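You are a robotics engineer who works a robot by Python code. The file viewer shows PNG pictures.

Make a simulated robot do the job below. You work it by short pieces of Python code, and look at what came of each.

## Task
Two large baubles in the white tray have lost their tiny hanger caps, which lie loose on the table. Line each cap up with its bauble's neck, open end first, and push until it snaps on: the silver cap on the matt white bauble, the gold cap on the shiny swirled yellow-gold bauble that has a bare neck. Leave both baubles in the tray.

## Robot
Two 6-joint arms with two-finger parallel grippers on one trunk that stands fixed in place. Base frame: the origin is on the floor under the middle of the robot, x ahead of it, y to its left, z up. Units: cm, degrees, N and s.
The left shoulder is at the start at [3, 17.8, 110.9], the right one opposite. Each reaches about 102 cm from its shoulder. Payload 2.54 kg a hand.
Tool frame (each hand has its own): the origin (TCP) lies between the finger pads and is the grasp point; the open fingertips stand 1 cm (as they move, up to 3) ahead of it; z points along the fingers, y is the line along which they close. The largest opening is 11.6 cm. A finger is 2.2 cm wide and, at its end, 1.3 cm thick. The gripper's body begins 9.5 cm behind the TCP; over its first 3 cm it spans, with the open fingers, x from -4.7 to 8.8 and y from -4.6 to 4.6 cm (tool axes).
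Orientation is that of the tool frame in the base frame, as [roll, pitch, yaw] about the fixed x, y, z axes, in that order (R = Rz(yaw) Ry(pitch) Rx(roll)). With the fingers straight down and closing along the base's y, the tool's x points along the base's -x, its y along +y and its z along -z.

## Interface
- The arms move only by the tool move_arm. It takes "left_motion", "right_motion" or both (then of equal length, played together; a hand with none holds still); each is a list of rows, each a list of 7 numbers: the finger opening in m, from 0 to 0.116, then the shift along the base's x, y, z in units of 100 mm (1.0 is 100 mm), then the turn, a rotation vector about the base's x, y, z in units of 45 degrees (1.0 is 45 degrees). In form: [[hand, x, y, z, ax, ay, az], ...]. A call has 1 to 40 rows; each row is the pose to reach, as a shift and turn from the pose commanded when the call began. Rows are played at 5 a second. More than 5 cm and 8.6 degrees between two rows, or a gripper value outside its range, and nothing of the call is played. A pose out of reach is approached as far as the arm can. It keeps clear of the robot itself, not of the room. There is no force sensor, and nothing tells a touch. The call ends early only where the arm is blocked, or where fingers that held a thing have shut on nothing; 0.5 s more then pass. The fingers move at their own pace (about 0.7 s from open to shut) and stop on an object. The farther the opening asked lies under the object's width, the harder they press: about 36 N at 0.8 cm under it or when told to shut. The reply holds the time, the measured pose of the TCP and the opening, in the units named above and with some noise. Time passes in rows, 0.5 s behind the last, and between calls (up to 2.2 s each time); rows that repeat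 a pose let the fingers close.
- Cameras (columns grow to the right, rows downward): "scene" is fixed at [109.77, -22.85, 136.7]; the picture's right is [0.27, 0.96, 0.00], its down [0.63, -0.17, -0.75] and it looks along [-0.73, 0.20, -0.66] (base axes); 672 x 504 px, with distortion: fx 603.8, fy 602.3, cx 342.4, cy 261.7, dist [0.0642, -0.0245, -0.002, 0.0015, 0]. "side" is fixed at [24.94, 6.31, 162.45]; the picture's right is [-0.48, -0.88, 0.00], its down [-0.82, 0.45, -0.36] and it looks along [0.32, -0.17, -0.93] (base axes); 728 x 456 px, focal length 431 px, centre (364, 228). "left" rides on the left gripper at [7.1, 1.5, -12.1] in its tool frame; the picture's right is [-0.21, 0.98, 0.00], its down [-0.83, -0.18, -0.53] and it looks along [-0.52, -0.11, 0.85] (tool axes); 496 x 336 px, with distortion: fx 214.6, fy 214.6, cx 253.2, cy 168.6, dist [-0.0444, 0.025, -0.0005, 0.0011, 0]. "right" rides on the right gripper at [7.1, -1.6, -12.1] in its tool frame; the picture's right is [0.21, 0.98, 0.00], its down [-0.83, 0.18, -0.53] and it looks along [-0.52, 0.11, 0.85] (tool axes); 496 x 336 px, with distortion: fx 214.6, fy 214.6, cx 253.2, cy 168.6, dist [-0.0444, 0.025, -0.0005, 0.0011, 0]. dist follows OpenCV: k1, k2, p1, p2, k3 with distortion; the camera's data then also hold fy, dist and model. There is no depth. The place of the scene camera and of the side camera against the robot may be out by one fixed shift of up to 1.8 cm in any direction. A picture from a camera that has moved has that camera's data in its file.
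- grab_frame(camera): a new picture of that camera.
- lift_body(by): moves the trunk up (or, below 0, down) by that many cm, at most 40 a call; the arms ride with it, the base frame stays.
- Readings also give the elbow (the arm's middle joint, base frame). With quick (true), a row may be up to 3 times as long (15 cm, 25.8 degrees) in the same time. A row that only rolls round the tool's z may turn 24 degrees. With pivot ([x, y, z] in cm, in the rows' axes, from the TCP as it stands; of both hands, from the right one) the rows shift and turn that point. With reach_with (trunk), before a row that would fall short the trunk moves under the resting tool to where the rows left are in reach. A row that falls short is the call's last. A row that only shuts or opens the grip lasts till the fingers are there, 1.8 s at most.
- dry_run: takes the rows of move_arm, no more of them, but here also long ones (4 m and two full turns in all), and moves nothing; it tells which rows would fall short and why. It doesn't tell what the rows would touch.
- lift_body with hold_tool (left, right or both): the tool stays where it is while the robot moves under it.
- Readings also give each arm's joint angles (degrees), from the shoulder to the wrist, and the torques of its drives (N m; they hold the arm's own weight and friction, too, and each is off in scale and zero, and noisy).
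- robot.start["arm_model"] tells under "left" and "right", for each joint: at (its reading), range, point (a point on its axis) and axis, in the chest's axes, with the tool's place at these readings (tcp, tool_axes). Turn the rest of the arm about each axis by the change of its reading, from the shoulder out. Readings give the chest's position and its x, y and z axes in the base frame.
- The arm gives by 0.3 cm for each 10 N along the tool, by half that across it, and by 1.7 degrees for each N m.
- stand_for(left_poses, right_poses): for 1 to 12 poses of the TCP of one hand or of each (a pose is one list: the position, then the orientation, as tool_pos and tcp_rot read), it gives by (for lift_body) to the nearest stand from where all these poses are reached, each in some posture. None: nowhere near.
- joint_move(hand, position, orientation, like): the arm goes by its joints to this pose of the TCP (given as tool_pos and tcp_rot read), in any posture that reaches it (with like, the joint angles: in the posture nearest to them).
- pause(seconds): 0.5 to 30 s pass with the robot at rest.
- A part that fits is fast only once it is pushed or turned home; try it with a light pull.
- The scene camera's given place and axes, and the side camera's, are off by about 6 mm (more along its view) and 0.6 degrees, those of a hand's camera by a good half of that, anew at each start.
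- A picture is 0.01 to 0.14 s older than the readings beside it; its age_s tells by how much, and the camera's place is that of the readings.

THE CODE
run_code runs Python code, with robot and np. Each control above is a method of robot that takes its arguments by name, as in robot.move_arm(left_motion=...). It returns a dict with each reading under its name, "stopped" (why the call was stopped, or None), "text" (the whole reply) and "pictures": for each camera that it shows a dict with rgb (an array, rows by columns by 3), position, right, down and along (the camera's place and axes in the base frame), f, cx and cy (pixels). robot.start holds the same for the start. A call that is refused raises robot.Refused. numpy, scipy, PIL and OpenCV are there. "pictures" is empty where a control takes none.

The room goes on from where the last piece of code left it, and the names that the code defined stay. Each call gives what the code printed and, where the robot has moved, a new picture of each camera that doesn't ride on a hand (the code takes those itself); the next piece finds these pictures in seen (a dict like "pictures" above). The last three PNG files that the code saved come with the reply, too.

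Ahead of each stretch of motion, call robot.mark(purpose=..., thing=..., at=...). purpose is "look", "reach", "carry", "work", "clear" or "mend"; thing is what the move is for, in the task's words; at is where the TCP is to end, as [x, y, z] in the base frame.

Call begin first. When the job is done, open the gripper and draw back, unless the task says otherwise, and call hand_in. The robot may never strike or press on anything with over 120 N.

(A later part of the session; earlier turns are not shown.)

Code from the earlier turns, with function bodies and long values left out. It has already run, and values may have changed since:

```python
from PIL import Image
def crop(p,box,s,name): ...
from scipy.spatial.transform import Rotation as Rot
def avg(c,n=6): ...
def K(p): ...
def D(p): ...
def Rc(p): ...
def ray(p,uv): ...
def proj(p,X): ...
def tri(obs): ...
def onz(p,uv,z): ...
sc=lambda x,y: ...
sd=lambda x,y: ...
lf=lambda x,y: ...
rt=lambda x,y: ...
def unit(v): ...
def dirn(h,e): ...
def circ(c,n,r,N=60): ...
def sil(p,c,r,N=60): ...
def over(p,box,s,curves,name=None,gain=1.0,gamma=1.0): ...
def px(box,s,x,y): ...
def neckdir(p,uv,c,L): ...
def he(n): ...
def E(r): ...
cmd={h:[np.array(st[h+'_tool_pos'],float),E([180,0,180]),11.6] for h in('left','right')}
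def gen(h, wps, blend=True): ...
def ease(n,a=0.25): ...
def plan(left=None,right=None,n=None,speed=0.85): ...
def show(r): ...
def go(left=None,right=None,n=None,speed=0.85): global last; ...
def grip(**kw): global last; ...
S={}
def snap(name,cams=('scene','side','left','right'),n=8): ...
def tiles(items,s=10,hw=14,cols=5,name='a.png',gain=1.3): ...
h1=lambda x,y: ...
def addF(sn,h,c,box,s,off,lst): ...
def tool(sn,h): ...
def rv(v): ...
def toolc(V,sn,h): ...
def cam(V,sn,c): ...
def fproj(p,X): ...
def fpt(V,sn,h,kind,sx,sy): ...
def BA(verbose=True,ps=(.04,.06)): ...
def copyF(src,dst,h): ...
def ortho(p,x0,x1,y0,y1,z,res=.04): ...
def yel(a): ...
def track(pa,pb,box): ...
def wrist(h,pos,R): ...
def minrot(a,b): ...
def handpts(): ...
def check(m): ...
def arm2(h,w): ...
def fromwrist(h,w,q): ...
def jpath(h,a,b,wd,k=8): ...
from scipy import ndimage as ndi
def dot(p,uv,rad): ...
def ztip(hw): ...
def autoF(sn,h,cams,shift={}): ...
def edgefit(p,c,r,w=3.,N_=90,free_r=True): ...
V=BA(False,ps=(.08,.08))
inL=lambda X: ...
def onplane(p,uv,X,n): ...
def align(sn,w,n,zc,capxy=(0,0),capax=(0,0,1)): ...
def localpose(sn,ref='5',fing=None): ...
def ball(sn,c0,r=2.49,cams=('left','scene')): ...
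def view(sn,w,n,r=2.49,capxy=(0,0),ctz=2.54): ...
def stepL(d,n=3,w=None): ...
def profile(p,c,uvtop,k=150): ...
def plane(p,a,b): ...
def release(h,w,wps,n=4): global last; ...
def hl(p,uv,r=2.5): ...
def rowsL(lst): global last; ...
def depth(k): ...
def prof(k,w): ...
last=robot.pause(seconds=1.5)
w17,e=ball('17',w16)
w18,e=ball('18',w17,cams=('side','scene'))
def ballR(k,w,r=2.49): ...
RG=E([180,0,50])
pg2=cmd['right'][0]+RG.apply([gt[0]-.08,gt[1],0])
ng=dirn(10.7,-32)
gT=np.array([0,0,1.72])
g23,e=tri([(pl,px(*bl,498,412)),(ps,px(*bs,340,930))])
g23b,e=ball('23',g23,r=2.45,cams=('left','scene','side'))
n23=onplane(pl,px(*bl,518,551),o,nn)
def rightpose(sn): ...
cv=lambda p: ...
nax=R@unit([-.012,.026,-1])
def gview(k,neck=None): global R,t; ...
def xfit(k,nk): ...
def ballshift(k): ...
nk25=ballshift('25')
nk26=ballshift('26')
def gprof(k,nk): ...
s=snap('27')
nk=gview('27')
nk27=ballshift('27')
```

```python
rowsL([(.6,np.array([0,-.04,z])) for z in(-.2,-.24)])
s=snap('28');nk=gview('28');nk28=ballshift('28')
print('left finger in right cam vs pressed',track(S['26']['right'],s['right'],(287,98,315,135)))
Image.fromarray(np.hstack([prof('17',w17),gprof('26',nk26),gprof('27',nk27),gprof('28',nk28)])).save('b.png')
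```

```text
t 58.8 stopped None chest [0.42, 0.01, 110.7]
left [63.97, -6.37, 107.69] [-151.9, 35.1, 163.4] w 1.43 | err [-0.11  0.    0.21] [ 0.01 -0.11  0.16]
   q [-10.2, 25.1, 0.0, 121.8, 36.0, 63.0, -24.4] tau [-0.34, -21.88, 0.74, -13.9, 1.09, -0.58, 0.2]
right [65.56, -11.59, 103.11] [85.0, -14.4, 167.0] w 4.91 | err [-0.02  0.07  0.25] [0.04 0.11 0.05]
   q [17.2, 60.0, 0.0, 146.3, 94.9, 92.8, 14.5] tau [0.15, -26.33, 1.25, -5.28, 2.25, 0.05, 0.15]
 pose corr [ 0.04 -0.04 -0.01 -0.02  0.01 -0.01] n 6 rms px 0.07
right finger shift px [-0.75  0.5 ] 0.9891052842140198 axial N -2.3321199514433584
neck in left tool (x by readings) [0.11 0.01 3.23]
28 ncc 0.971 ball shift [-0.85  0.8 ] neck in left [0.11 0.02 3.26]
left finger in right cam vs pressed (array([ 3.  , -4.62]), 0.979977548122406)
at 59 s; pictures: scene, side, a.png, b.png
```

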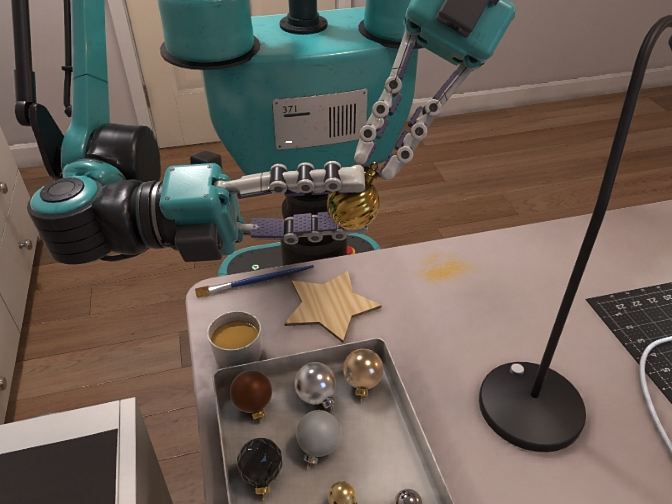

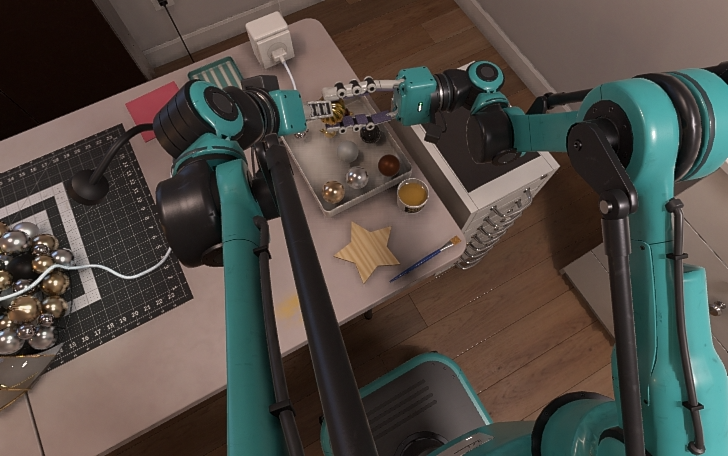

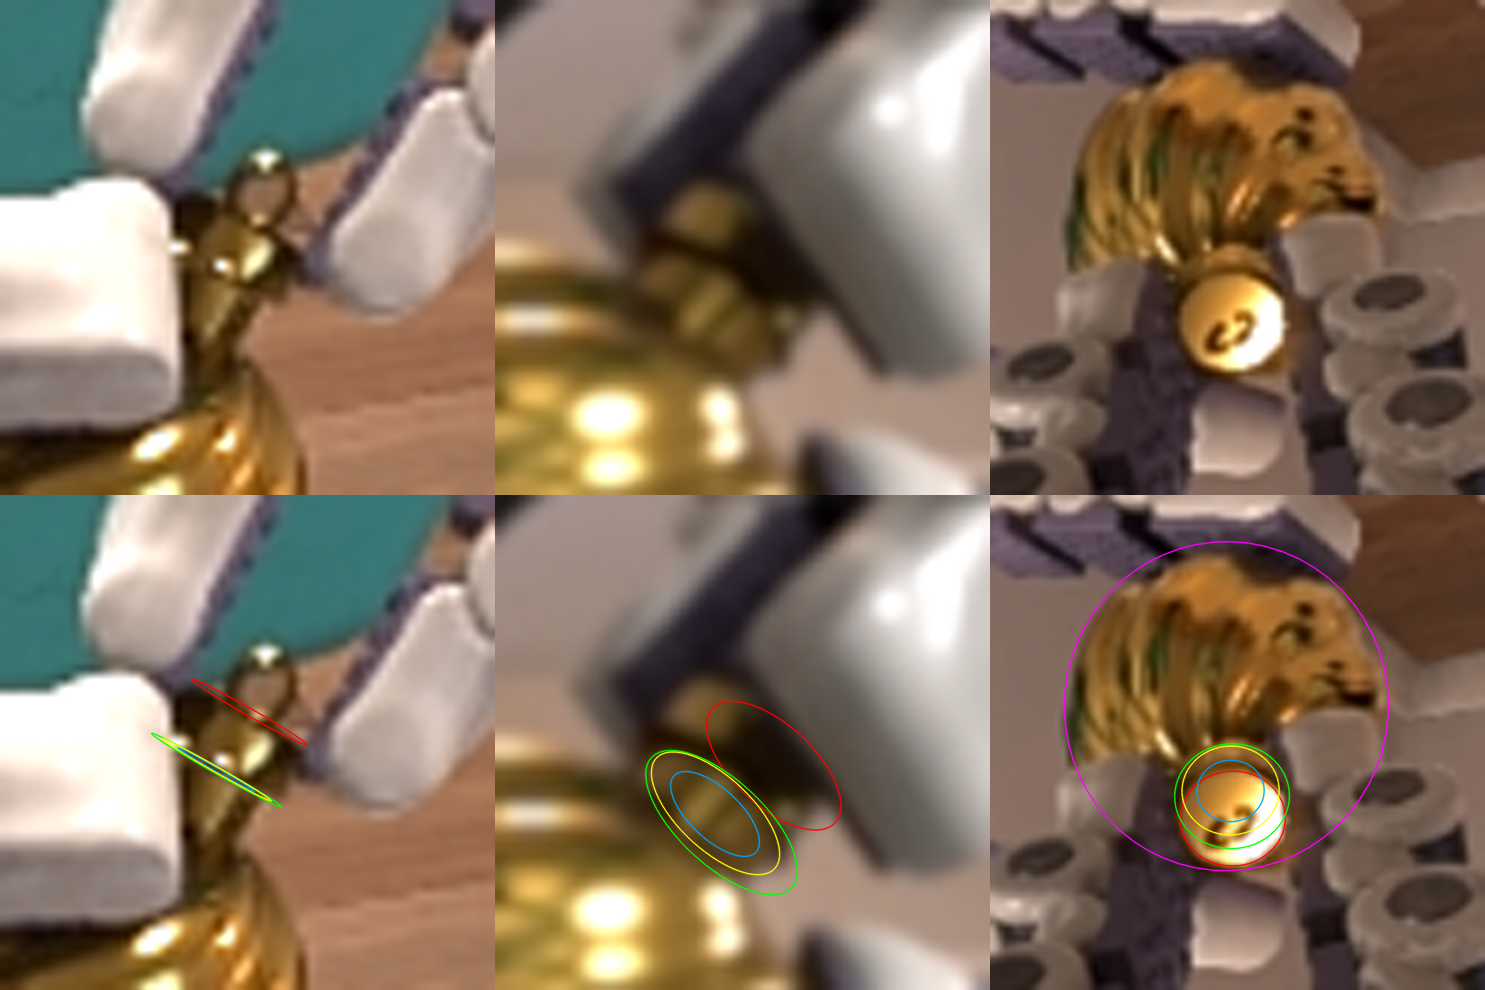

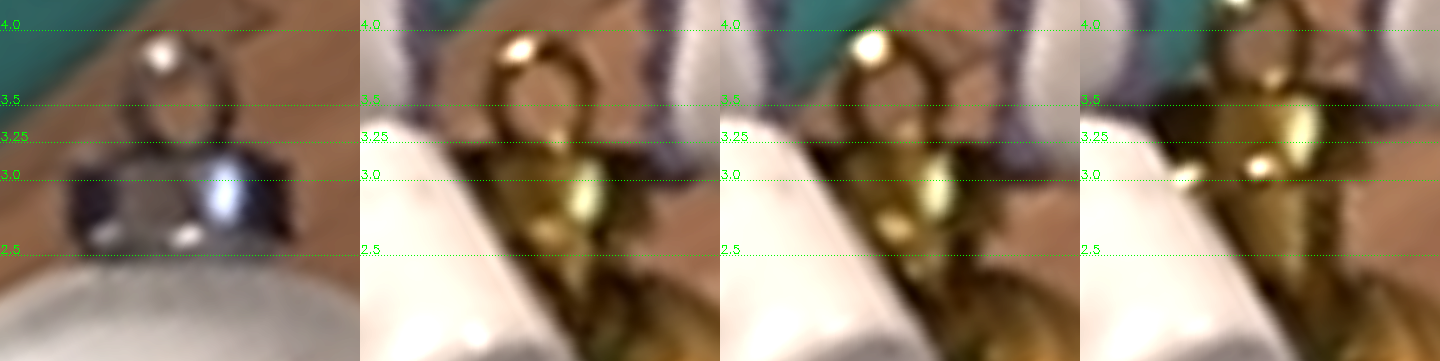

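```python
for k,nk in(('25',nk25),('26',nk26),('27',nk27),('28',nk28)):
    print(k,end=' ');xfit(k,nk)
pr=cam(V,'23','right');t,R=toolc(V,'25','left');X=t+R@[0,-2,2.3]
J=np.array([fproj(pr,X+R[:,i]*.1)[0]-fproj(pr,X)[0] for i in range(3)]).T*10;print(J)
for k in('24','25','26','27','28'):
    sh=track(S['25']['right'],S[k]['right'],(288,95,318,132))[0]
    print(k,sh,'left x,z move',np.linalg.solve(J[:,[0,2]],sh),'ball in right cam',track(S['25']['right'],S[k]['right'],(226,150,285,190))[0],'cap in left cam',track(S['25']['left'],S[k]['left'],(249,137,267,156))[0])
ims=[np.vstack([over(S[k]['right'],(215,90,320,195),3.5,[],None,1.5),over(S[k]['left'],(217,92,300,175),4.43,[],None,1.3)[:368,:368]]) for k in('25','26','27','28')]
Image.fromarray(np.hstack(ims)).save('a.png')
```

```text
25 ncc 0.959 neck in left tool [ 0.08 -0.02  3.11]
26 ncc 0.956 neck in left tool [ 0.11 -0.04  2.86]
27 ncc 0.955 neck in left tool [0.13 0.02 2.88]
28 ncc 0.954 neck in left tool [ 0.05 -0.    3.26]
[[ -7.47 -10.4   -9.18]
 [-11.87   0.77  10.28]]
24 [ 3.62 -6.62] left x,z move [ 0.13 -0.5 ] ball in right cam [0. 0.] cap in left cam [0. 0.]
25 [0. 0.] left x,z move [-0. -0.] ball in right cam [0. 0.] cap in left cam [0. 0.]
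26 [-1.5   3.12] left x,z move [-0.07  0.22] ball in right cam [-0.12  0.62] cap in left cam [0. 0.]
27 [-1.12  3.25] left x,z move [-0.1  0.2] ball in right cam [-0.25  0.88] cap in left cam [0. 0.]
28 [ 1.12 -1.12] left x,z move [-0.01 -0.12] ball in right cam [-0.25  0.88] cap in left cam [0. 0.]
at 59 s; pictures: a.png
```

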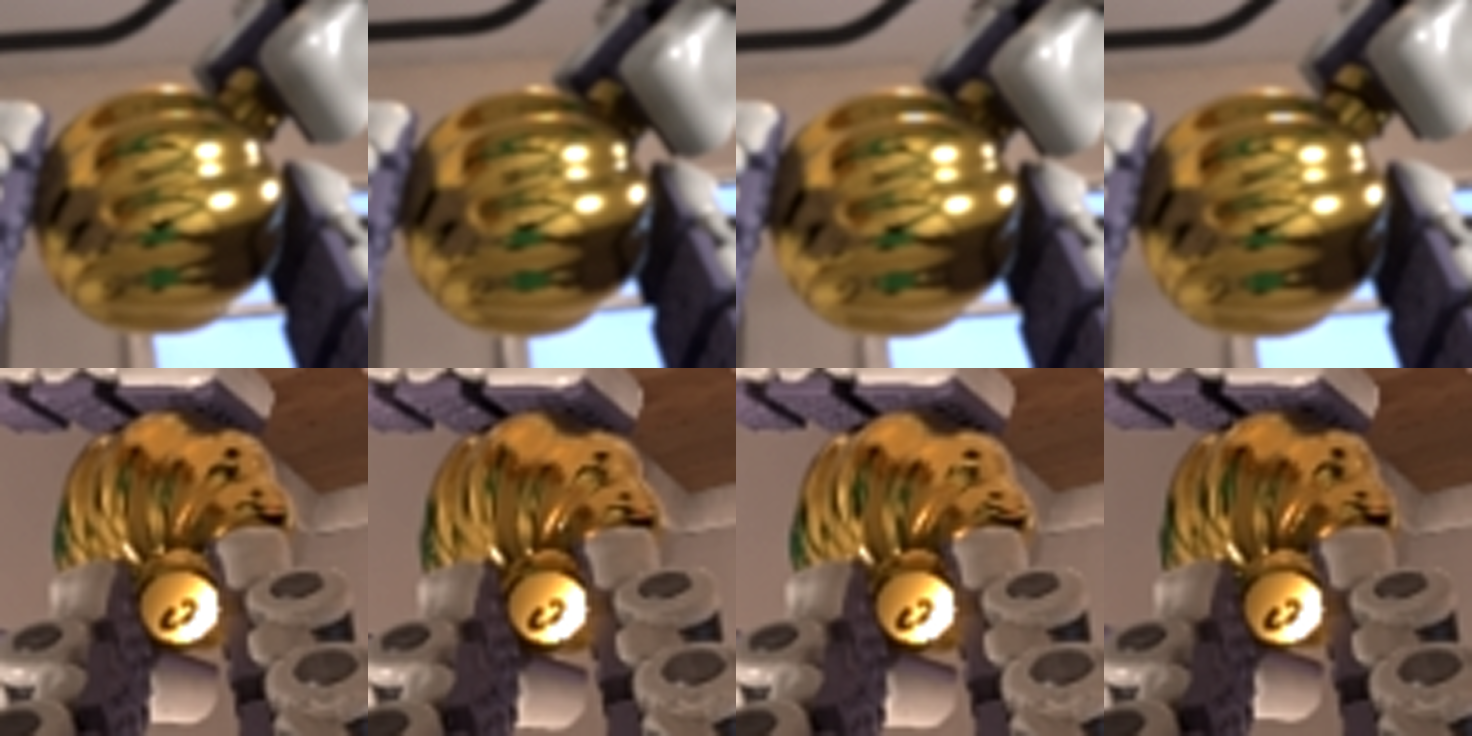

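```python
robot.mark(purpose='mend',thing='gold cap: lift clear and press home again',at=[float(x) for x in stepL([-.07,0,1.36])[0][0]])
rowsL([(.6,np.array([-.07,0,z])) for z in(-.35,-.5,-.1,.35,.8,1.2,1.36)])
s=snap('29');nk=gview('29');nk29=ballshift('29');xfit('29',nk29)
def rel(k):
    sh=track(S['25']['right'],S[k]['right'],(288,95,318,132))[0]
    print(k,sh,'left x,z move',np.linalg.solve(J[:,[0,2]],sh),'ball in right cam',track(S['25']['right'],S[k]['right'],(226,150,285,190))[0],'cap in left cam',track(S['25']['left'],S[k]['left'],(249,137,267,156))[0])
rel('29')
Image.fromarray(np.hstack([prof('17',w17),gprof('26',nk26),gprof('29',nk29)])).save('b.png')
```

```text
t 60.6 stopped None chest [0.43, -0.0, 110.7]
left [64.29, -6.84, 107.05] [-151.8, 35.1, 163.4] w 1.43 | err [-0.31  0.36  0.51] [-0.07 -0.09  0.1 ]
   q [-10.7, 26.3, 0.0, 122.3, 35.9, 62.7, -23.9] tau [-5.13, -17.35, 0.49, -11.1, 0.64, -0.73, 0.2]
right [65.68, -11.95, 102.92] [85.6, -14.4, 166.2] w 4.91 | err [ 0.1  -0.29  0.06] [-0.53  0.24 -0.6 ]
   q [17.5, 60.1, 0.0, 146.3, 94.3, 92.7, 14.4] tau [-4.36, -31.11, 1.25, -5.43, 4.95, 1.95, 0.19]
miss scene 3 1
 pose corr [ 0.02  0.03 -0.06 -0.02  0.01 -0.  ] n 6 rms px 0.22
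right finger shift px [-3.25  4.62] 0.9853546619415283 axial N -16.489677085935032
neck in left tool (x by readings) [0.14 0.05 2.79]
29 ncc 0.938 ball shift [-3.65  5.23] neck in left [0.14 0.04 2.86]
ncc 0.958 neck in left tool [0.16 0.   2.86]
29 [-1.    4.25] left x,z move [-0.15  0.23] ball in right cam [-0.38  1.5 ] cap in left cam [0. 0.]
at 61 s; pictures: scene, side, a.png, b.png
```

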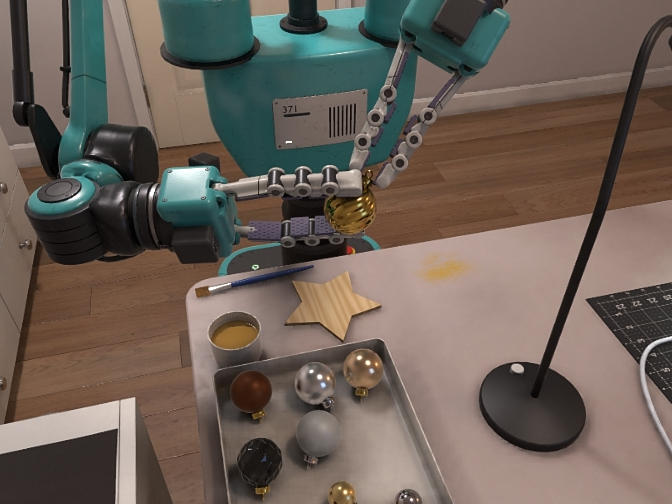

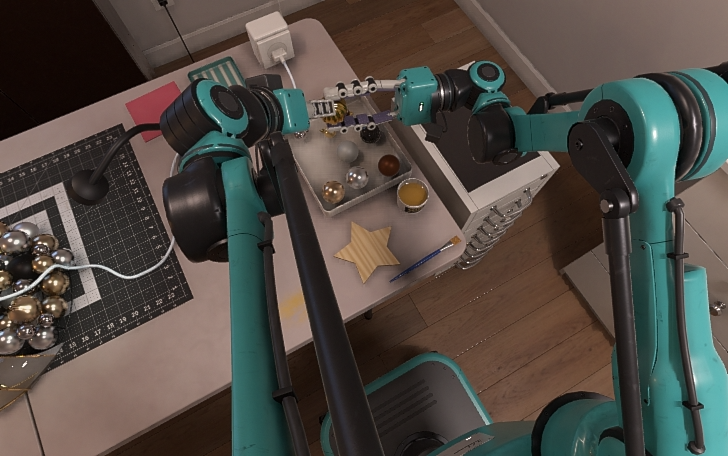

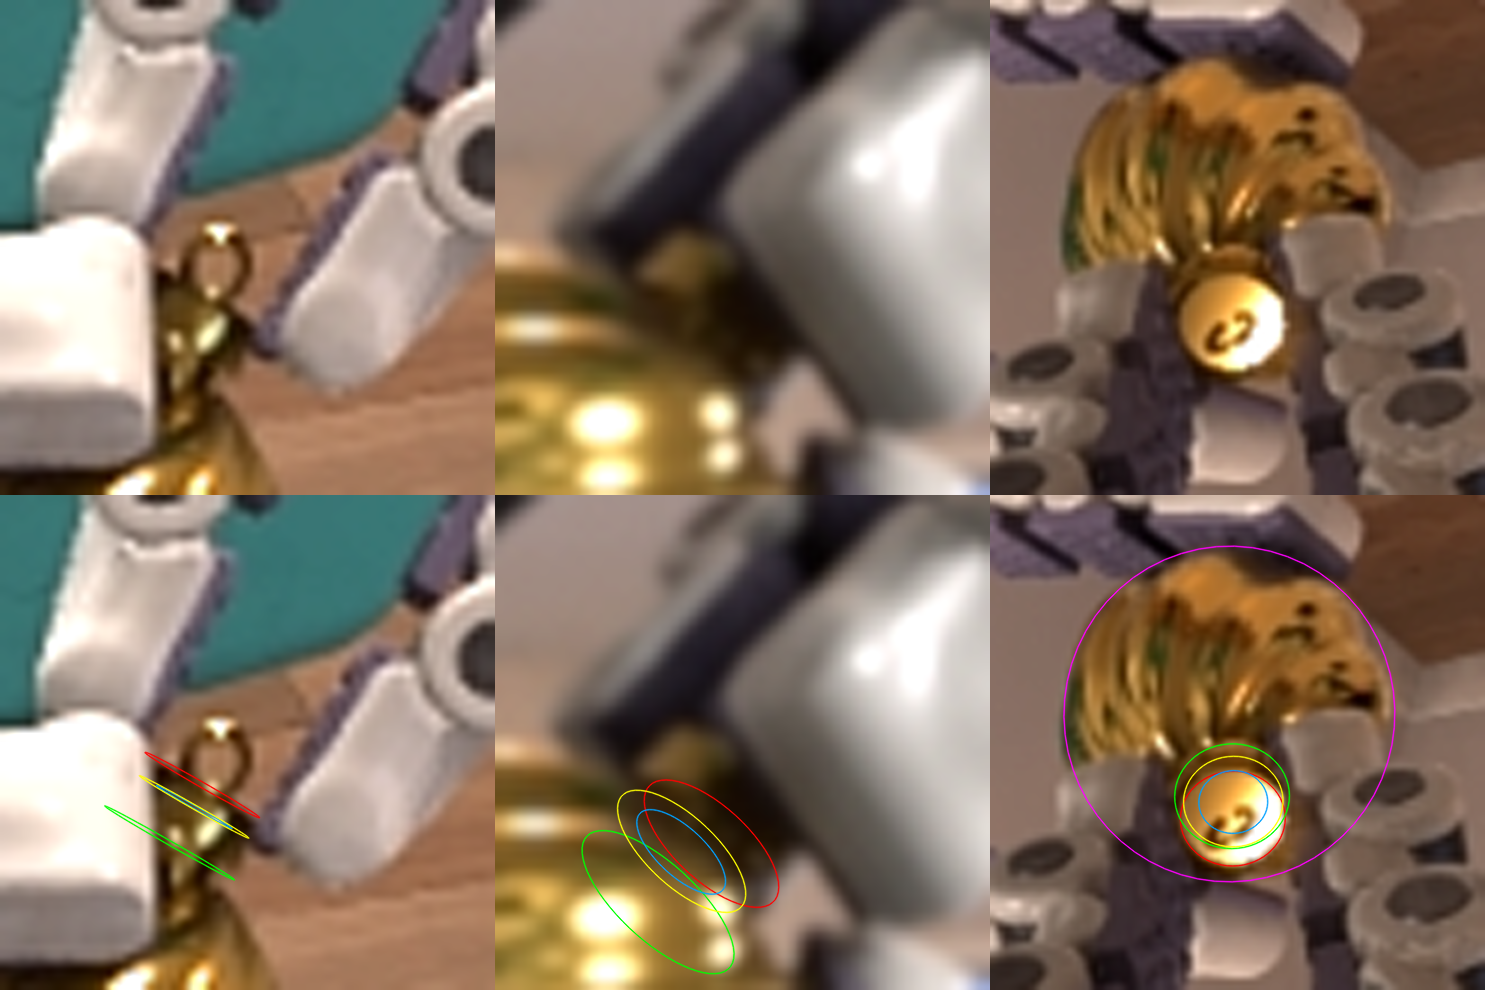

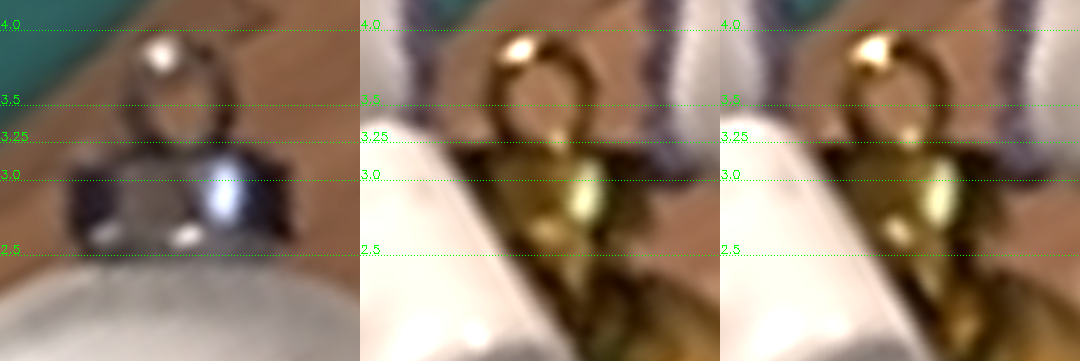

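```python
robot.mark(purpose='work',thing='light pull on the gold cap to check that it holds',at=[float(x) for x in stepL([0,0,-1.1])[0][0]])
rowsL([(.6,np.array([0,0,z])) for z in(-.35,-.8,-1.03,-1.1)])
s=snap('30');nk=gview('30');nk30=ballshift('30');xfit('30',nk30);rel('30')
Image.fromarray(np.hstack([prof('17',w17),gprof('29',nk29),gprof('30',nk30)])).save('b.png')
```

```text
t 61.7 stopped None chest [0.43, -0.0, 110.7]
left [64.06, -6.47, 107.53] [-151.9, 35.1, 163.5] w 1.43 | err [-0.16  0.08  0.19] [ 0.01 -0.11  0.26]
   q [-10.5, 25.5, 0.0, 122.0, 35.9, 62.7, -24.1] tau [-1.5, -22.87, 0.52, -13.24, 0.95, -0.19, 0.25]
right [65.41, -11.57, 103.2] [85.0, -14.2, 167.1] w 4.91 | err [-0.17  0.09  0.34] [-0.01 -0.09  0.15]
   q [17.2, 60.0, 0.0, 146.3, 94.9, 93.0, 14.3] tau [-0.31, -26.26, 1.48, -5.94, 2.19, -0.49, 0.24]
miss scene 3 1
miss scene 3 1
 pose corr [-0.02 -0.05 -0.05 -0.01  0.01 -0.01] n 5 rms px 0.07
right finger shift px [-0.38  0.25] 0.9905968904495239 axial N -1.1660599757216792
neck in left tool (x by readings) [0.24 0.1  2.8 ]
30 ncc 0.963 ball shift [-0.87  0.75] neck in left [0.24 0.08 2.86]
ncc 0.958 neck in left tool [0.16 0.06 2.86]
30 [-0.62  4.5 ] left x,z move [-0.19  0.22] ball in right cam [-0.38  1.75] cap in left cam [0. 0.]
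at 62 s; pictures: scene, side, a.png, b.png
```

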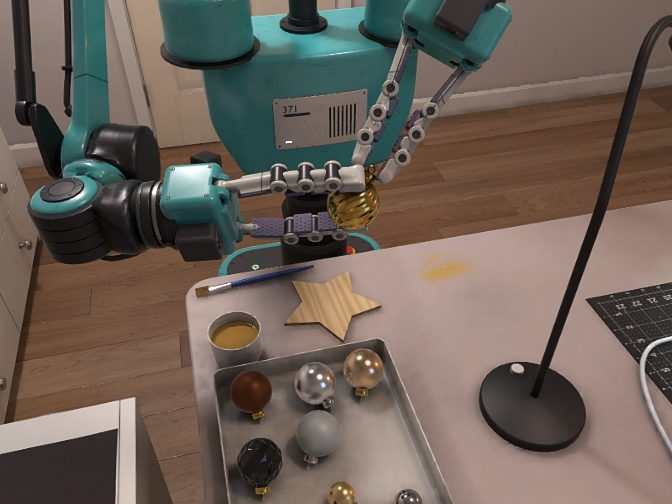

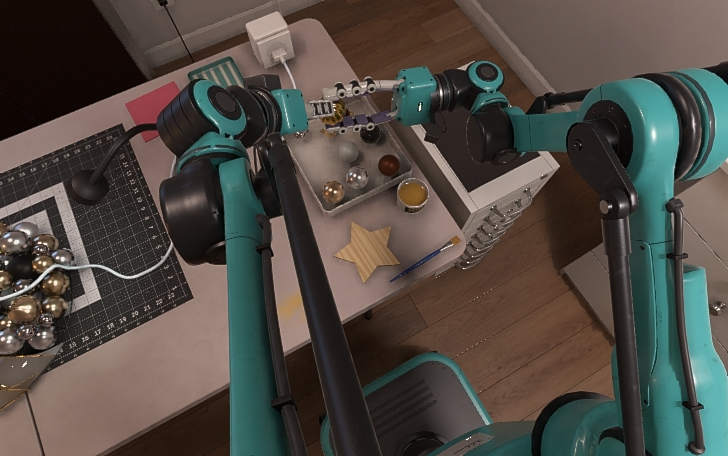

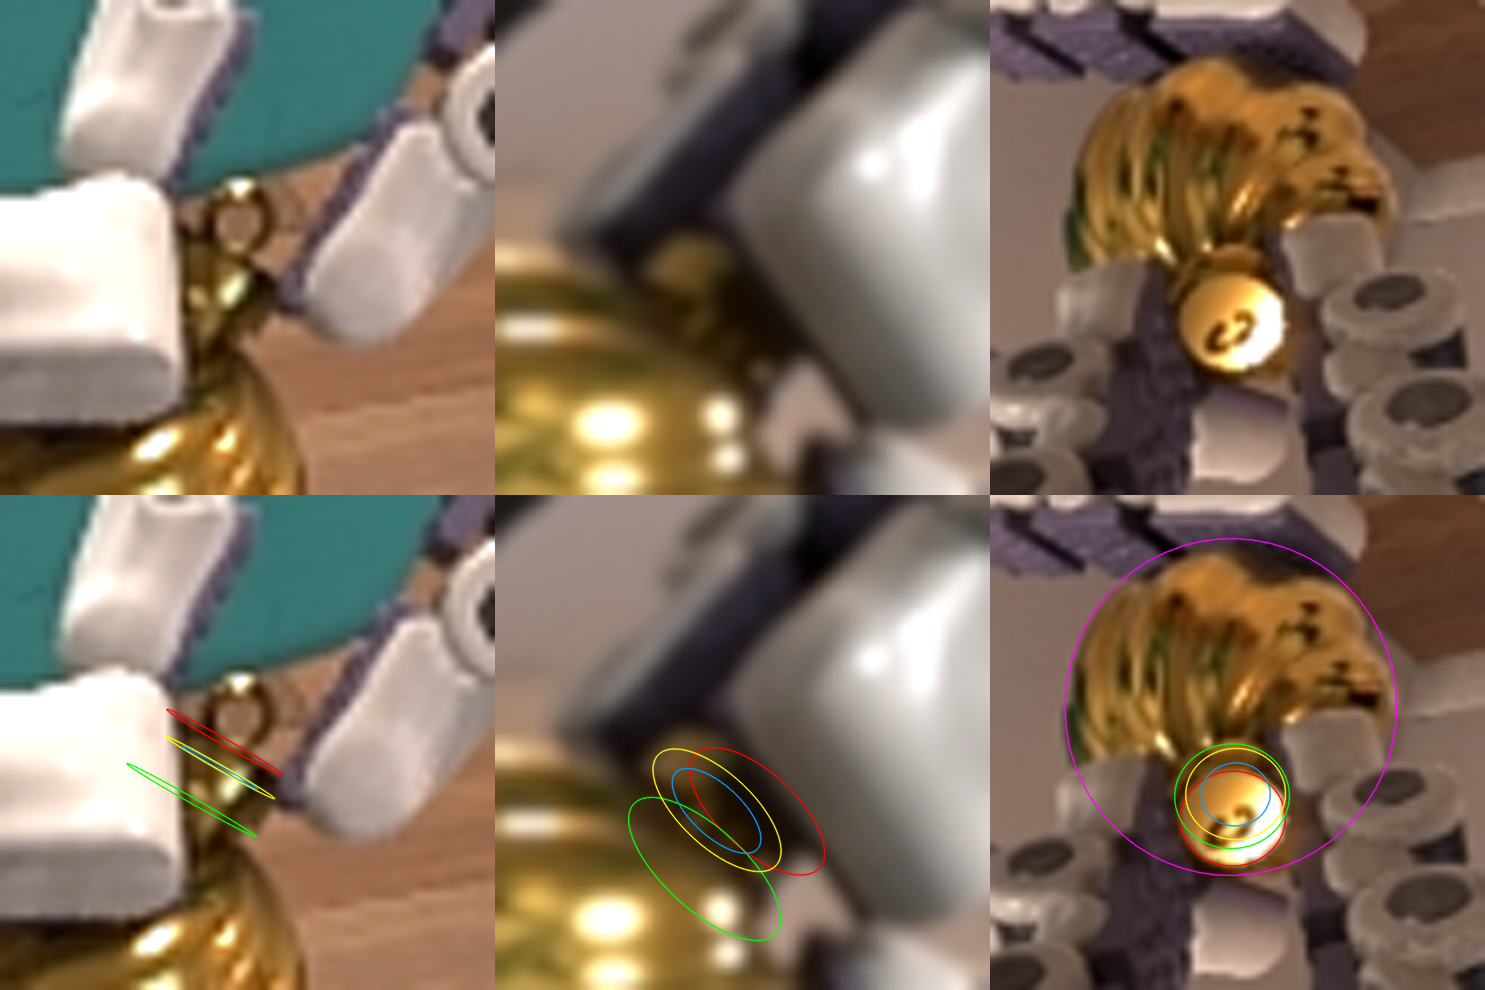

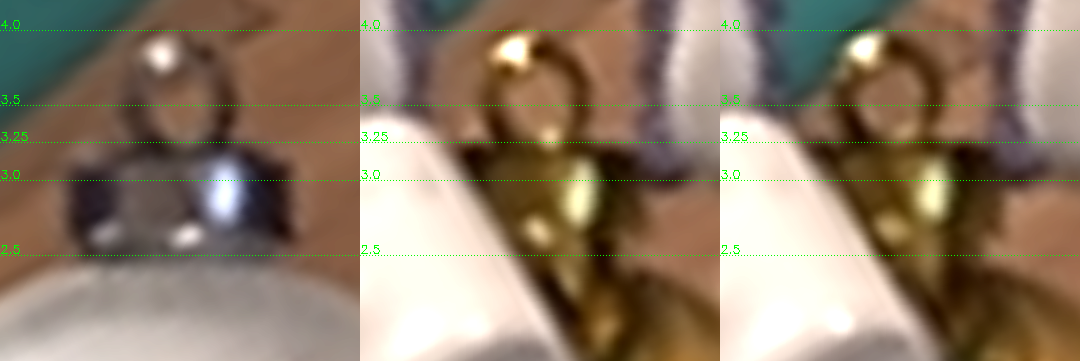

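```python
rowsL([(.6,np.array([-.04,0,-.09]))])
s=snap('31');nk=gview('31');nk31=ballshift('31');xfit('31',nk31);rel('31')
Image.fromarray(np.hstack([prof('17',w17),gprof('29',nk29),gprof('30',nk30),gprof('31',nk31)])).save('b.png')
```

```text
t 62.1 stopped None chest [0.43, -0.0, 110.7]
left [64.04, -6.46, 107.57] [-152.0, 35.1, 163.5] w 1.43 | err [-0.18  0.04  0.15] [ 0.08 -0.13  0.31]
   q [-10.5, 25.5, 0.0, 121.9, 35.9, 62.7, -24.1] tau [-0.93, -23.26, 1.21, -13.77, 1.06, -0.16, 0.22]
right [65.41, -11.55, 103.23] [84.9, -14.2, 167.1] w 4.91 | err [-0.17  0.11  0.37] [ 0.09 -0.11  0.13]
   q [17.2, 60.0, 0.0, 146.3, 95.0, 93.0, 14.3] tau [0.3, -26.12, 0.89, -5.63, 1.82, -0.56, 0.23]
miss scene 3 -1
 pose corr [-0.06 -0.04 -0.08 -0.04  0.01 -0.01] n 6 rms px 0.11
right finger shift px [-0.25 -0.12] 0.9914590120315552 axial N -0.019970474078351175
neck in left tool (x by readings) [0.19 0.11 2.81]
31 ncc 0.959 ball shift [-0.65  0.48] neck in left [0.19 0.11 2.88]
ncc 0.957 neck in left tool [0.15 0.05 2.88]
31 [-0.62  4.38] left x,z move [-0.18  0.22] ball in right cam [-0.38  1.75] cap in left cam [0. 0.]
at 62 s; pictures: scene, side, a.png, b.png
```

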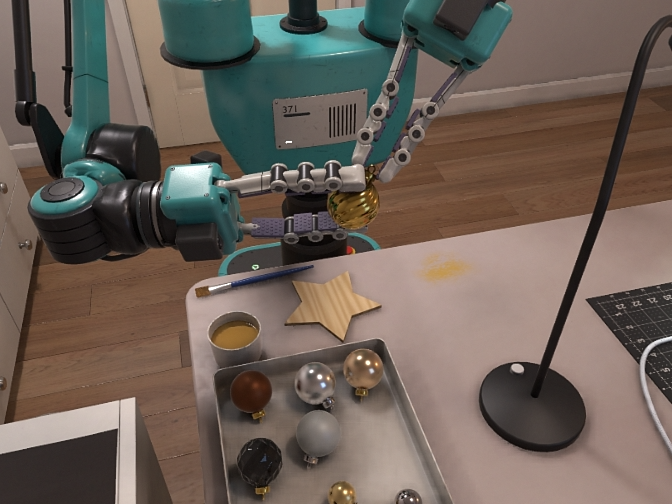

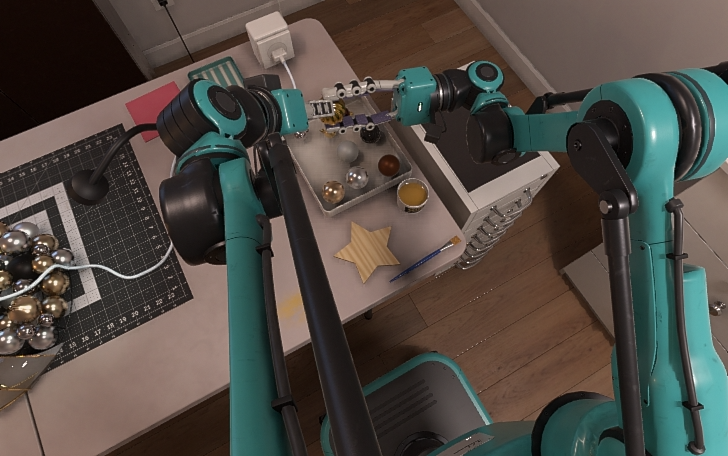

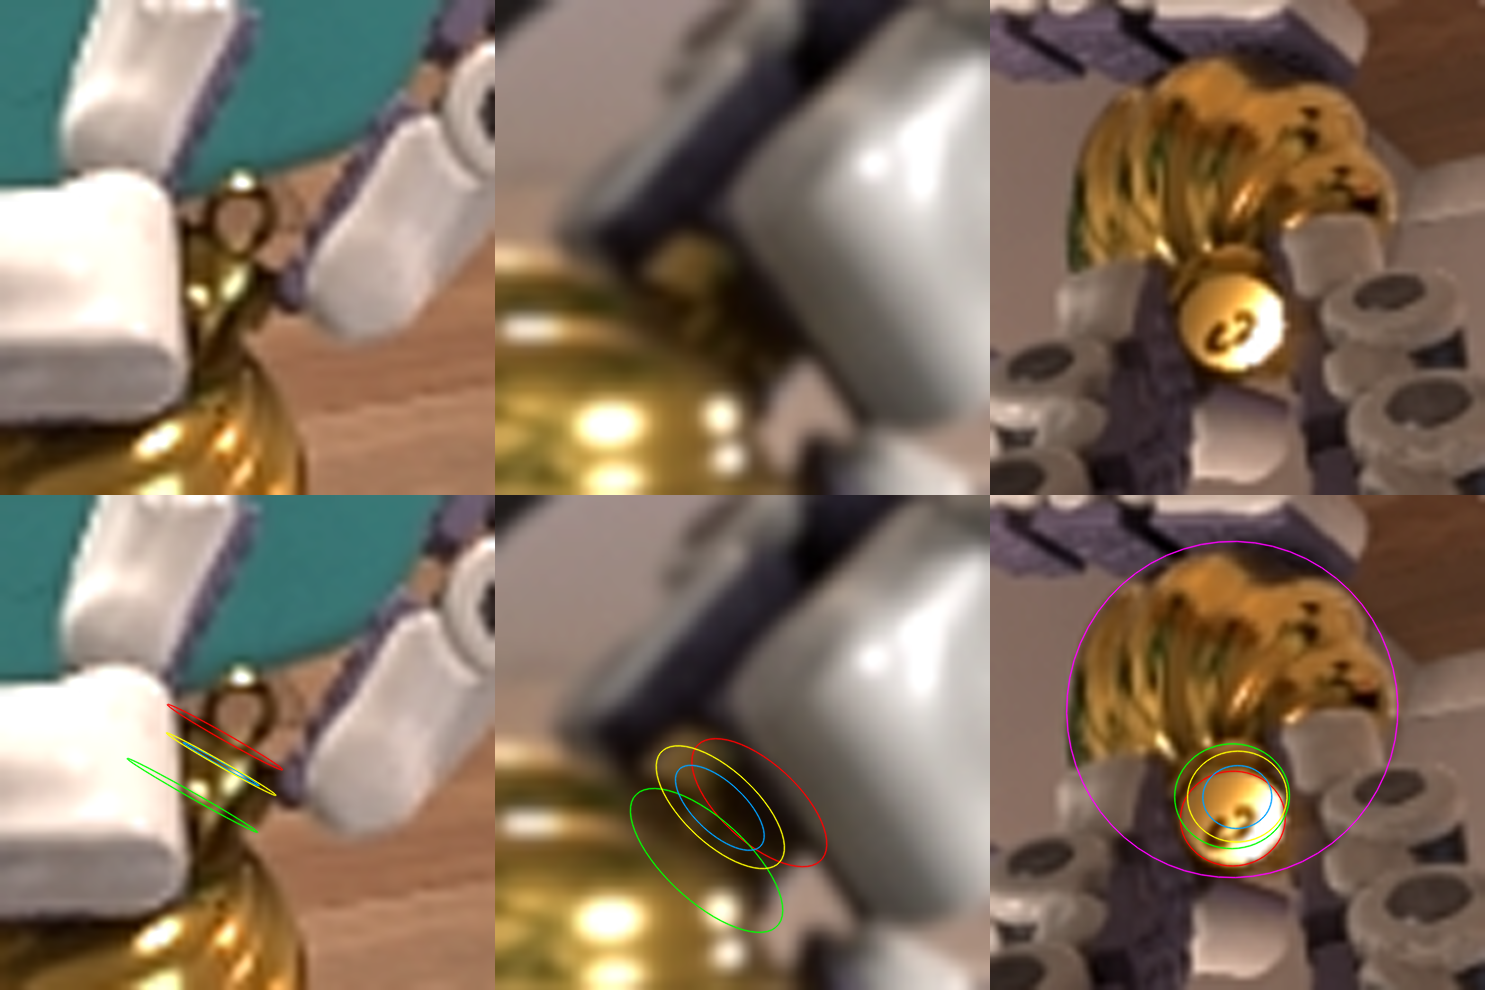

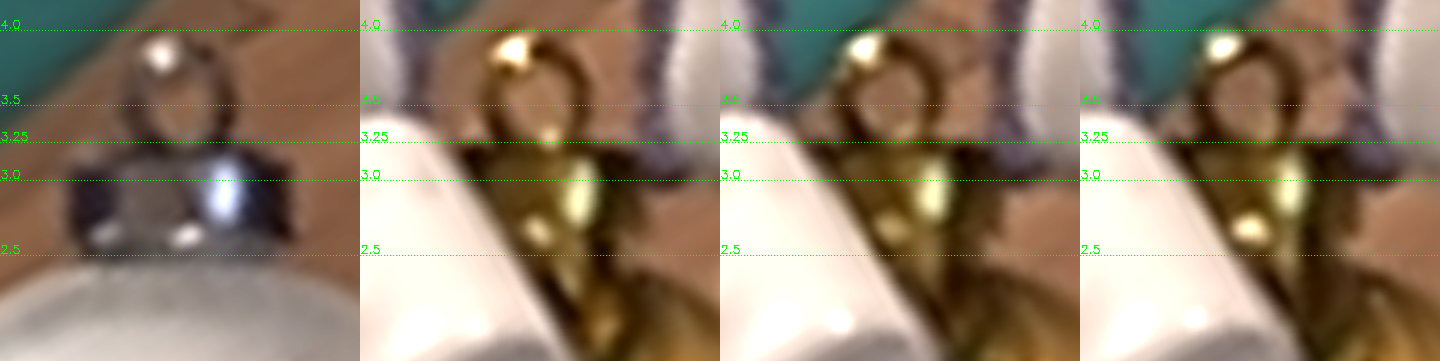

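```python
robot.mark(purpose='clear',thing='gold cap',at=[float(x) for x in stepL([0,0,-3.1])[0][0]])
rowsL([(.6,np.array([0,0,.38])),(2.6,np.array([0,0,.38]))])
assert last['left_width']>2.0
go(stepL([0,0,-3.5]),n=3)
s=snap('32');t,R=localpose('32',fing=[last['left_width']/2+.04,2.79,0]);nk32=ballshift('32')
Image.fromarray(np.hstack([prof('18',w18),gprof('24',n23),gprof('29',nk29),gprof('32',nk32)])).save('b.png')
Image.fromarray(np.hstack([over(S[k]['left'],(220,85,300,170),9,[],None,1.3) for k in('23','32')])).save('a.png')
Image.fromarray(np.hstack([over(S[k]['right'],(240,85,320,165),9,[],None,1.5) for k in('23','32')])).save('c.png')
```

```text
t 62.9 stopped None chest [0.43, -0.0, 110.7]
left [64.26, -6.68, 107.41] [-152.0, 35.0, 163.4] w 2.56 | err [-0.09  0.05  0.26] [ 0.11 -0.04  0.21]
   q [-10.6, 25.8, 0.0, 122.0, 35.7, 62.8, -24.0] tau [-1.16, -21.36, 0.59, -13.57, 1.04, -0.68, 0.2]
right [65.58, -11.55, 103.22] [84.9, -14.4, 166.9] w 4.91 | err [0.   0.11 0.36] [ 0.13  0.09 -0.07]
   q [17.2, 60.0, 0.0, 146.4, 94.9, 92.8, 14.5] tau [-0.36, -26.16, 0.79, -5.22, 2.12, 0.28, 0.12]
t 64.0 stopped None chest [0.42, 0.02, 110.7]
left [63.02, -4.49, 109.82] [-152.0, 35.0, 163.4] w 2.56 | err [-0.11  0.15  0.14] [ 0.11 -0.04  0.21]
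   q [-8.6, 21.6, 0.0, 119.1, 36.5, 64.0, -25.8] tau [-0.65, -20.94, 0.42, -14.04, 1.2, -0.6, 0.17]
right [65.58, -11.53, 103.22] [84.9, -14.4, 166.9] w 4.91 | err [0.   0.13 0.36] [ 0.13  0.09 -0.07]
   q [17.2, 60.1, 0.0, 146.3, 94.9, 92.8, 14.5] tau [-0.61, -26.82, 1.26, -5.18, 2.12, 0.17, 0.12]
miss scene 3 -1
miss scene 3 1
miss scene 3 1
 pose corr [ 0.01  0.01 -0.16  0.01 -0.02  0.01] n 5 rms px 0.16
32 ncc 0.956 ball shift [-0.92  1.03] neck in left [0.15 0.01 6.14]
at 64 s; pictures: scene, side, b.png, a.png, c.png
```

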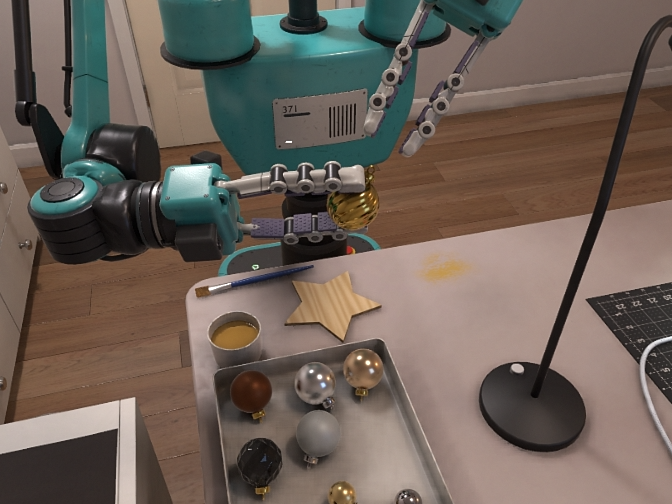

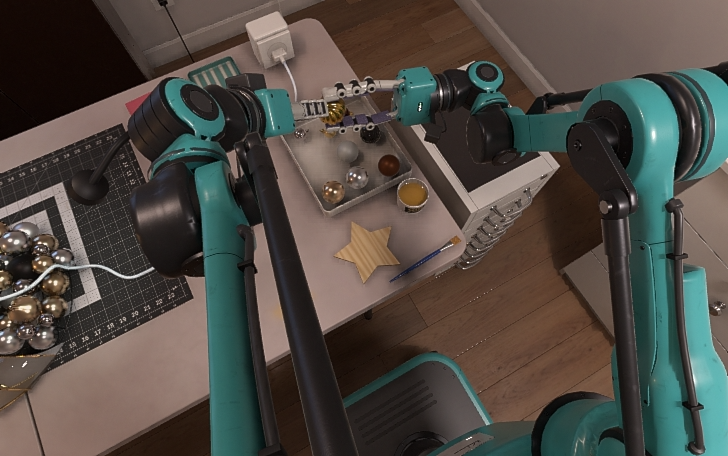

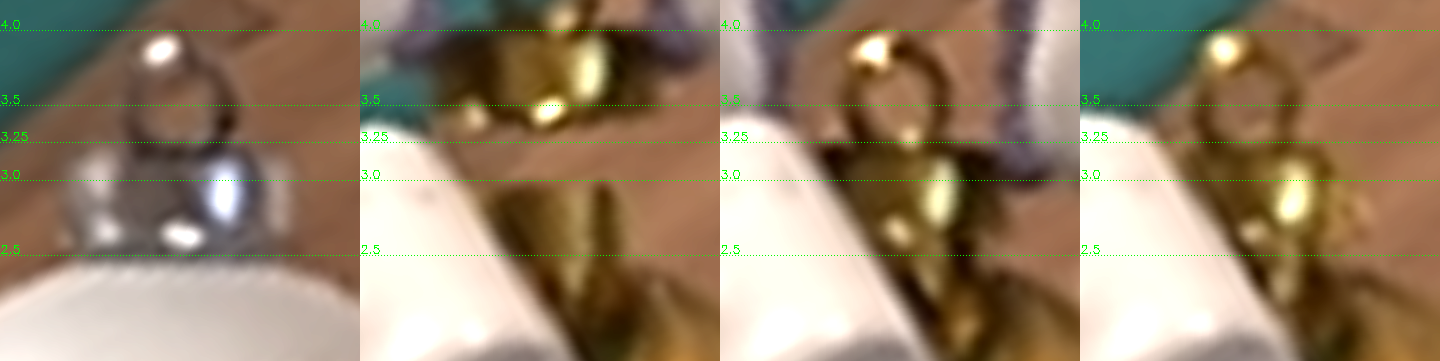

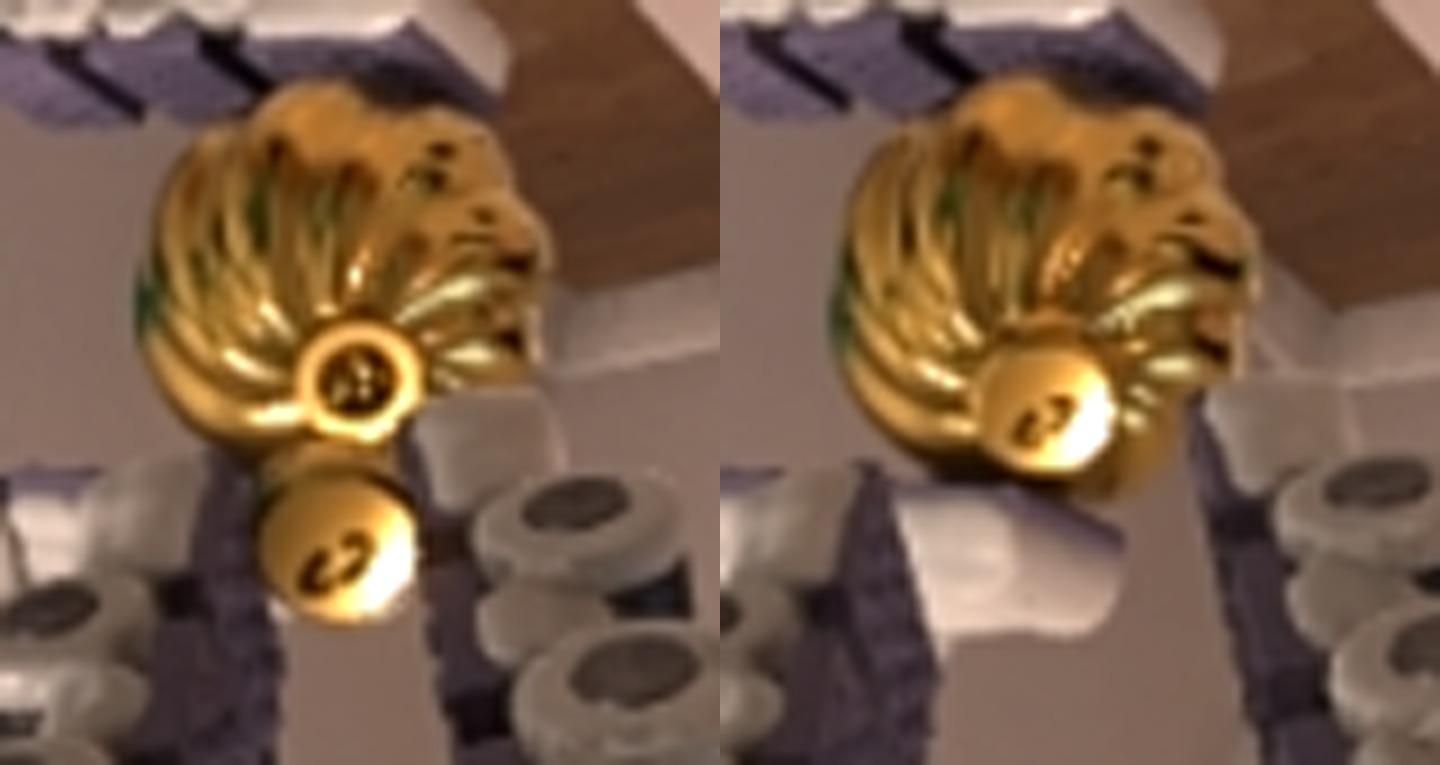

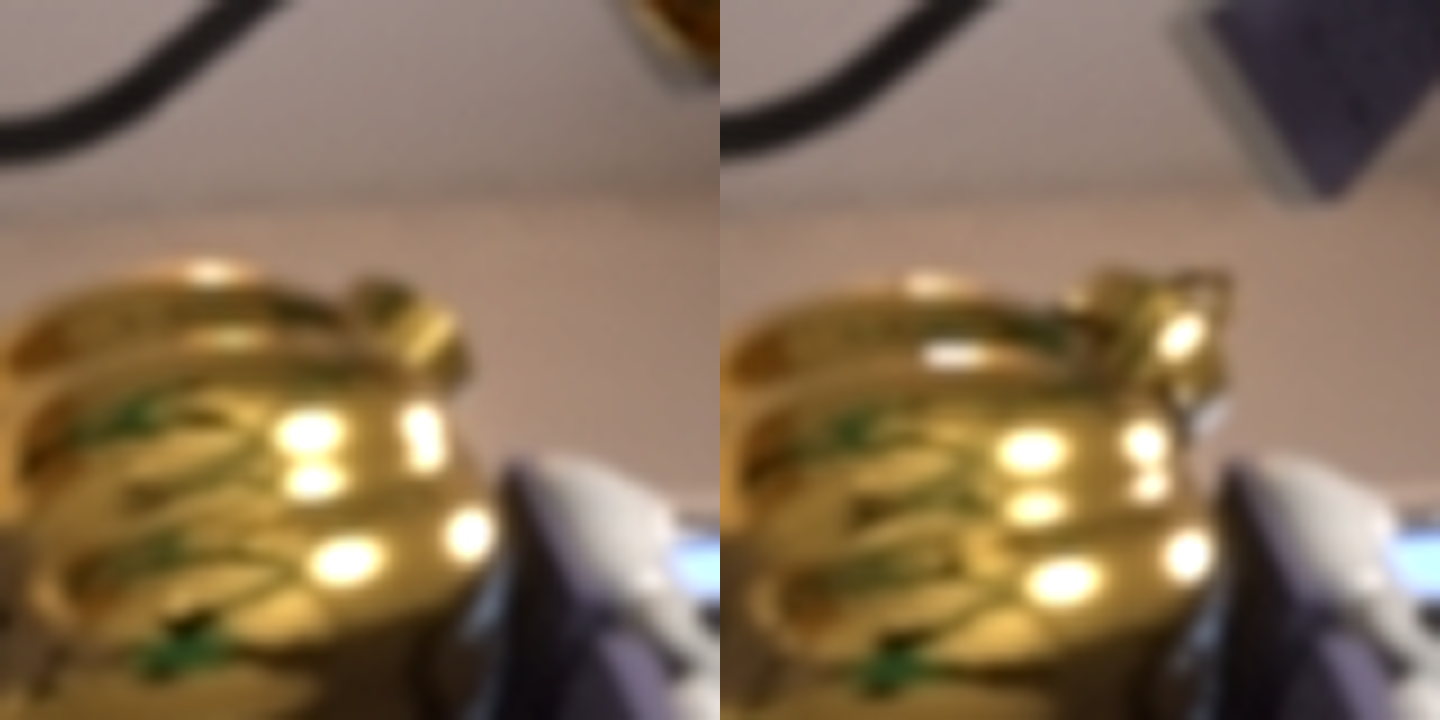

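```python
RGp=RG*Rot.from_euler('y',5,degrees=True);print('neck when set down',he(RGp.apply(RG.inv().apply(ng))))
pput=pg2+RG.apply(gT)-RGp.apply(gT+[-.08,0,-.06])+[0,-.15,-.08];up=pput+[0,0,8]
WR=jpath('right',(up,RGp),cmd['right'][:2],4.45)[::-1][1:]+[(up,RGp,4.45),(pput,RGp,4.45)]
WL=[([55,5,113],cmd['left'][1],8.0)]
m=plan(WL,WR,speed=.97);check(m);d=robot.dry_run(**m)['text'];print(d)
assert d.startswith('every') and he(RGp.apply(RG.inv().apply(ng)))[1]>-32
```

```text
neck when set down [ 12.5 -28.1]
0 hands 3.8 lamp 13.2 lowR 94.5 lowL 106.5 [-37.  64.  26.] [94. 93. 15.]
3 hands 4.6 lamp 13.2 lowR 96.8 lowL 106.7 [-37.  65.  26.] [89. 94. 23.]
6 hands 6.9 lamp 13.2 lowR 98.6 lowL 107.2 [-37.  65.  28.] [76. 95. 39.]
9 hands 10.3 lamp 13.4 lowR 96.7 lowL 107.7 [-38.  66.  29.] [60. 94. 58.]
12 hands 10.8 lamp 13.9 lowR 93.8 lowL 108.2 [-39.  68.  30.] [44. 92. 79.]
15 hands 12.9 lamp 14.5 lowR 90.0 lowL 108.8 [-39.  69.  32.] [ 28.  89. 101.]
18 hands 13.1 lamp 13.7 lowR 85.2 lowL 109.3 [-40.  70.  34.] [ 11.  87. 126.]
21 hands 13.6 lamp 12.6 lowR 78.5 lowL 109.7 [-40.  71.  35.] [  3.  86. 136.]
24 hands 15.3 lamp 12.6 lowR 75.0 lowL 109.8 [-40.  71.  35.] [  3.  86. 136.]
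every row is in reach
at 64 s; pictures: scene, side
```

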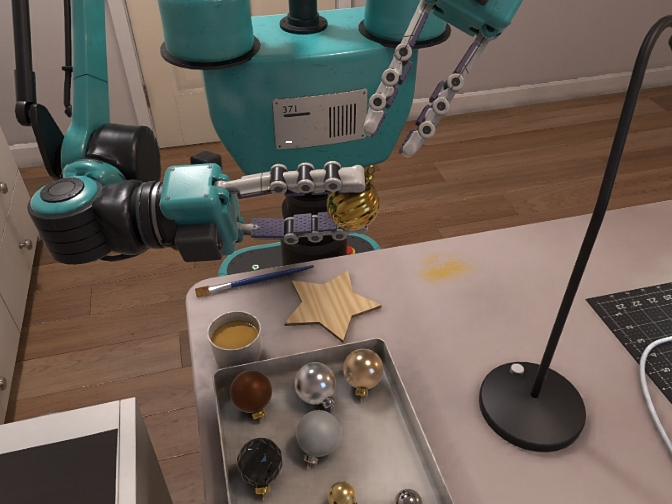

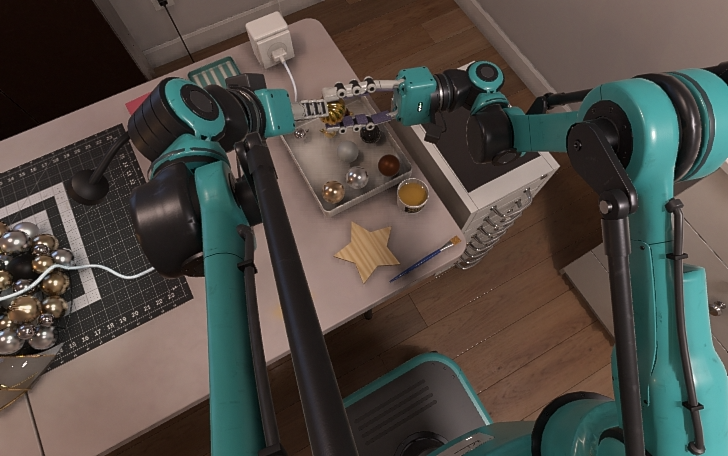

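```python
WL=[([54,8,113],cmd['left'][1],8.0)]
robot.mark(purpose='carry',thing='swirled yellow-gold bauble back to the tray',at=[float(x) for x in pput])
go(WL,WR,speed=.95)
s=snap('33')
Image.fromarray(np.hstack([over(S[k]['scene'],(330,380,430,480),7,[],None,1.3) for k in('22','33')])).save('a.png')
Image.fromarray(np.hstack([over(S[k]['right'],(170,60,350,210),4,[],None,1.4) for k in('22','33')])).save('b.png')
```

```text
t 70.6 stopped None chest [0.28, 0.08, 110.74]
left [54.01, 8.13, 113.14] [-151.8, 34.9, 163.5] w 7.97 | err [0.01 0.13 0.14] [-0.02  0.1   0.2 ]
   q [6.5, 5.3, 0.0, 117.2, 41.1, 73.6, -38.2] tau [-1.68, -15.05, 0.73, -13.9, 1.3, -0.4, 0.21]
right [73.29, -8.51, 78.58] [-180.0, -5.0, 50.0] w 4.91 | err [-0.03  0.09  0.39] [0. 0. 0.]
   q [-6.4, 69.5, 0.0, 127.7, 3.5, 86.2, 136.2] tau [-0.44, -30.01, 0.99, -6.99, 0.48, 0.3, 0.14]
at 71 s; pictures: scene, side, a.png, b.png
```

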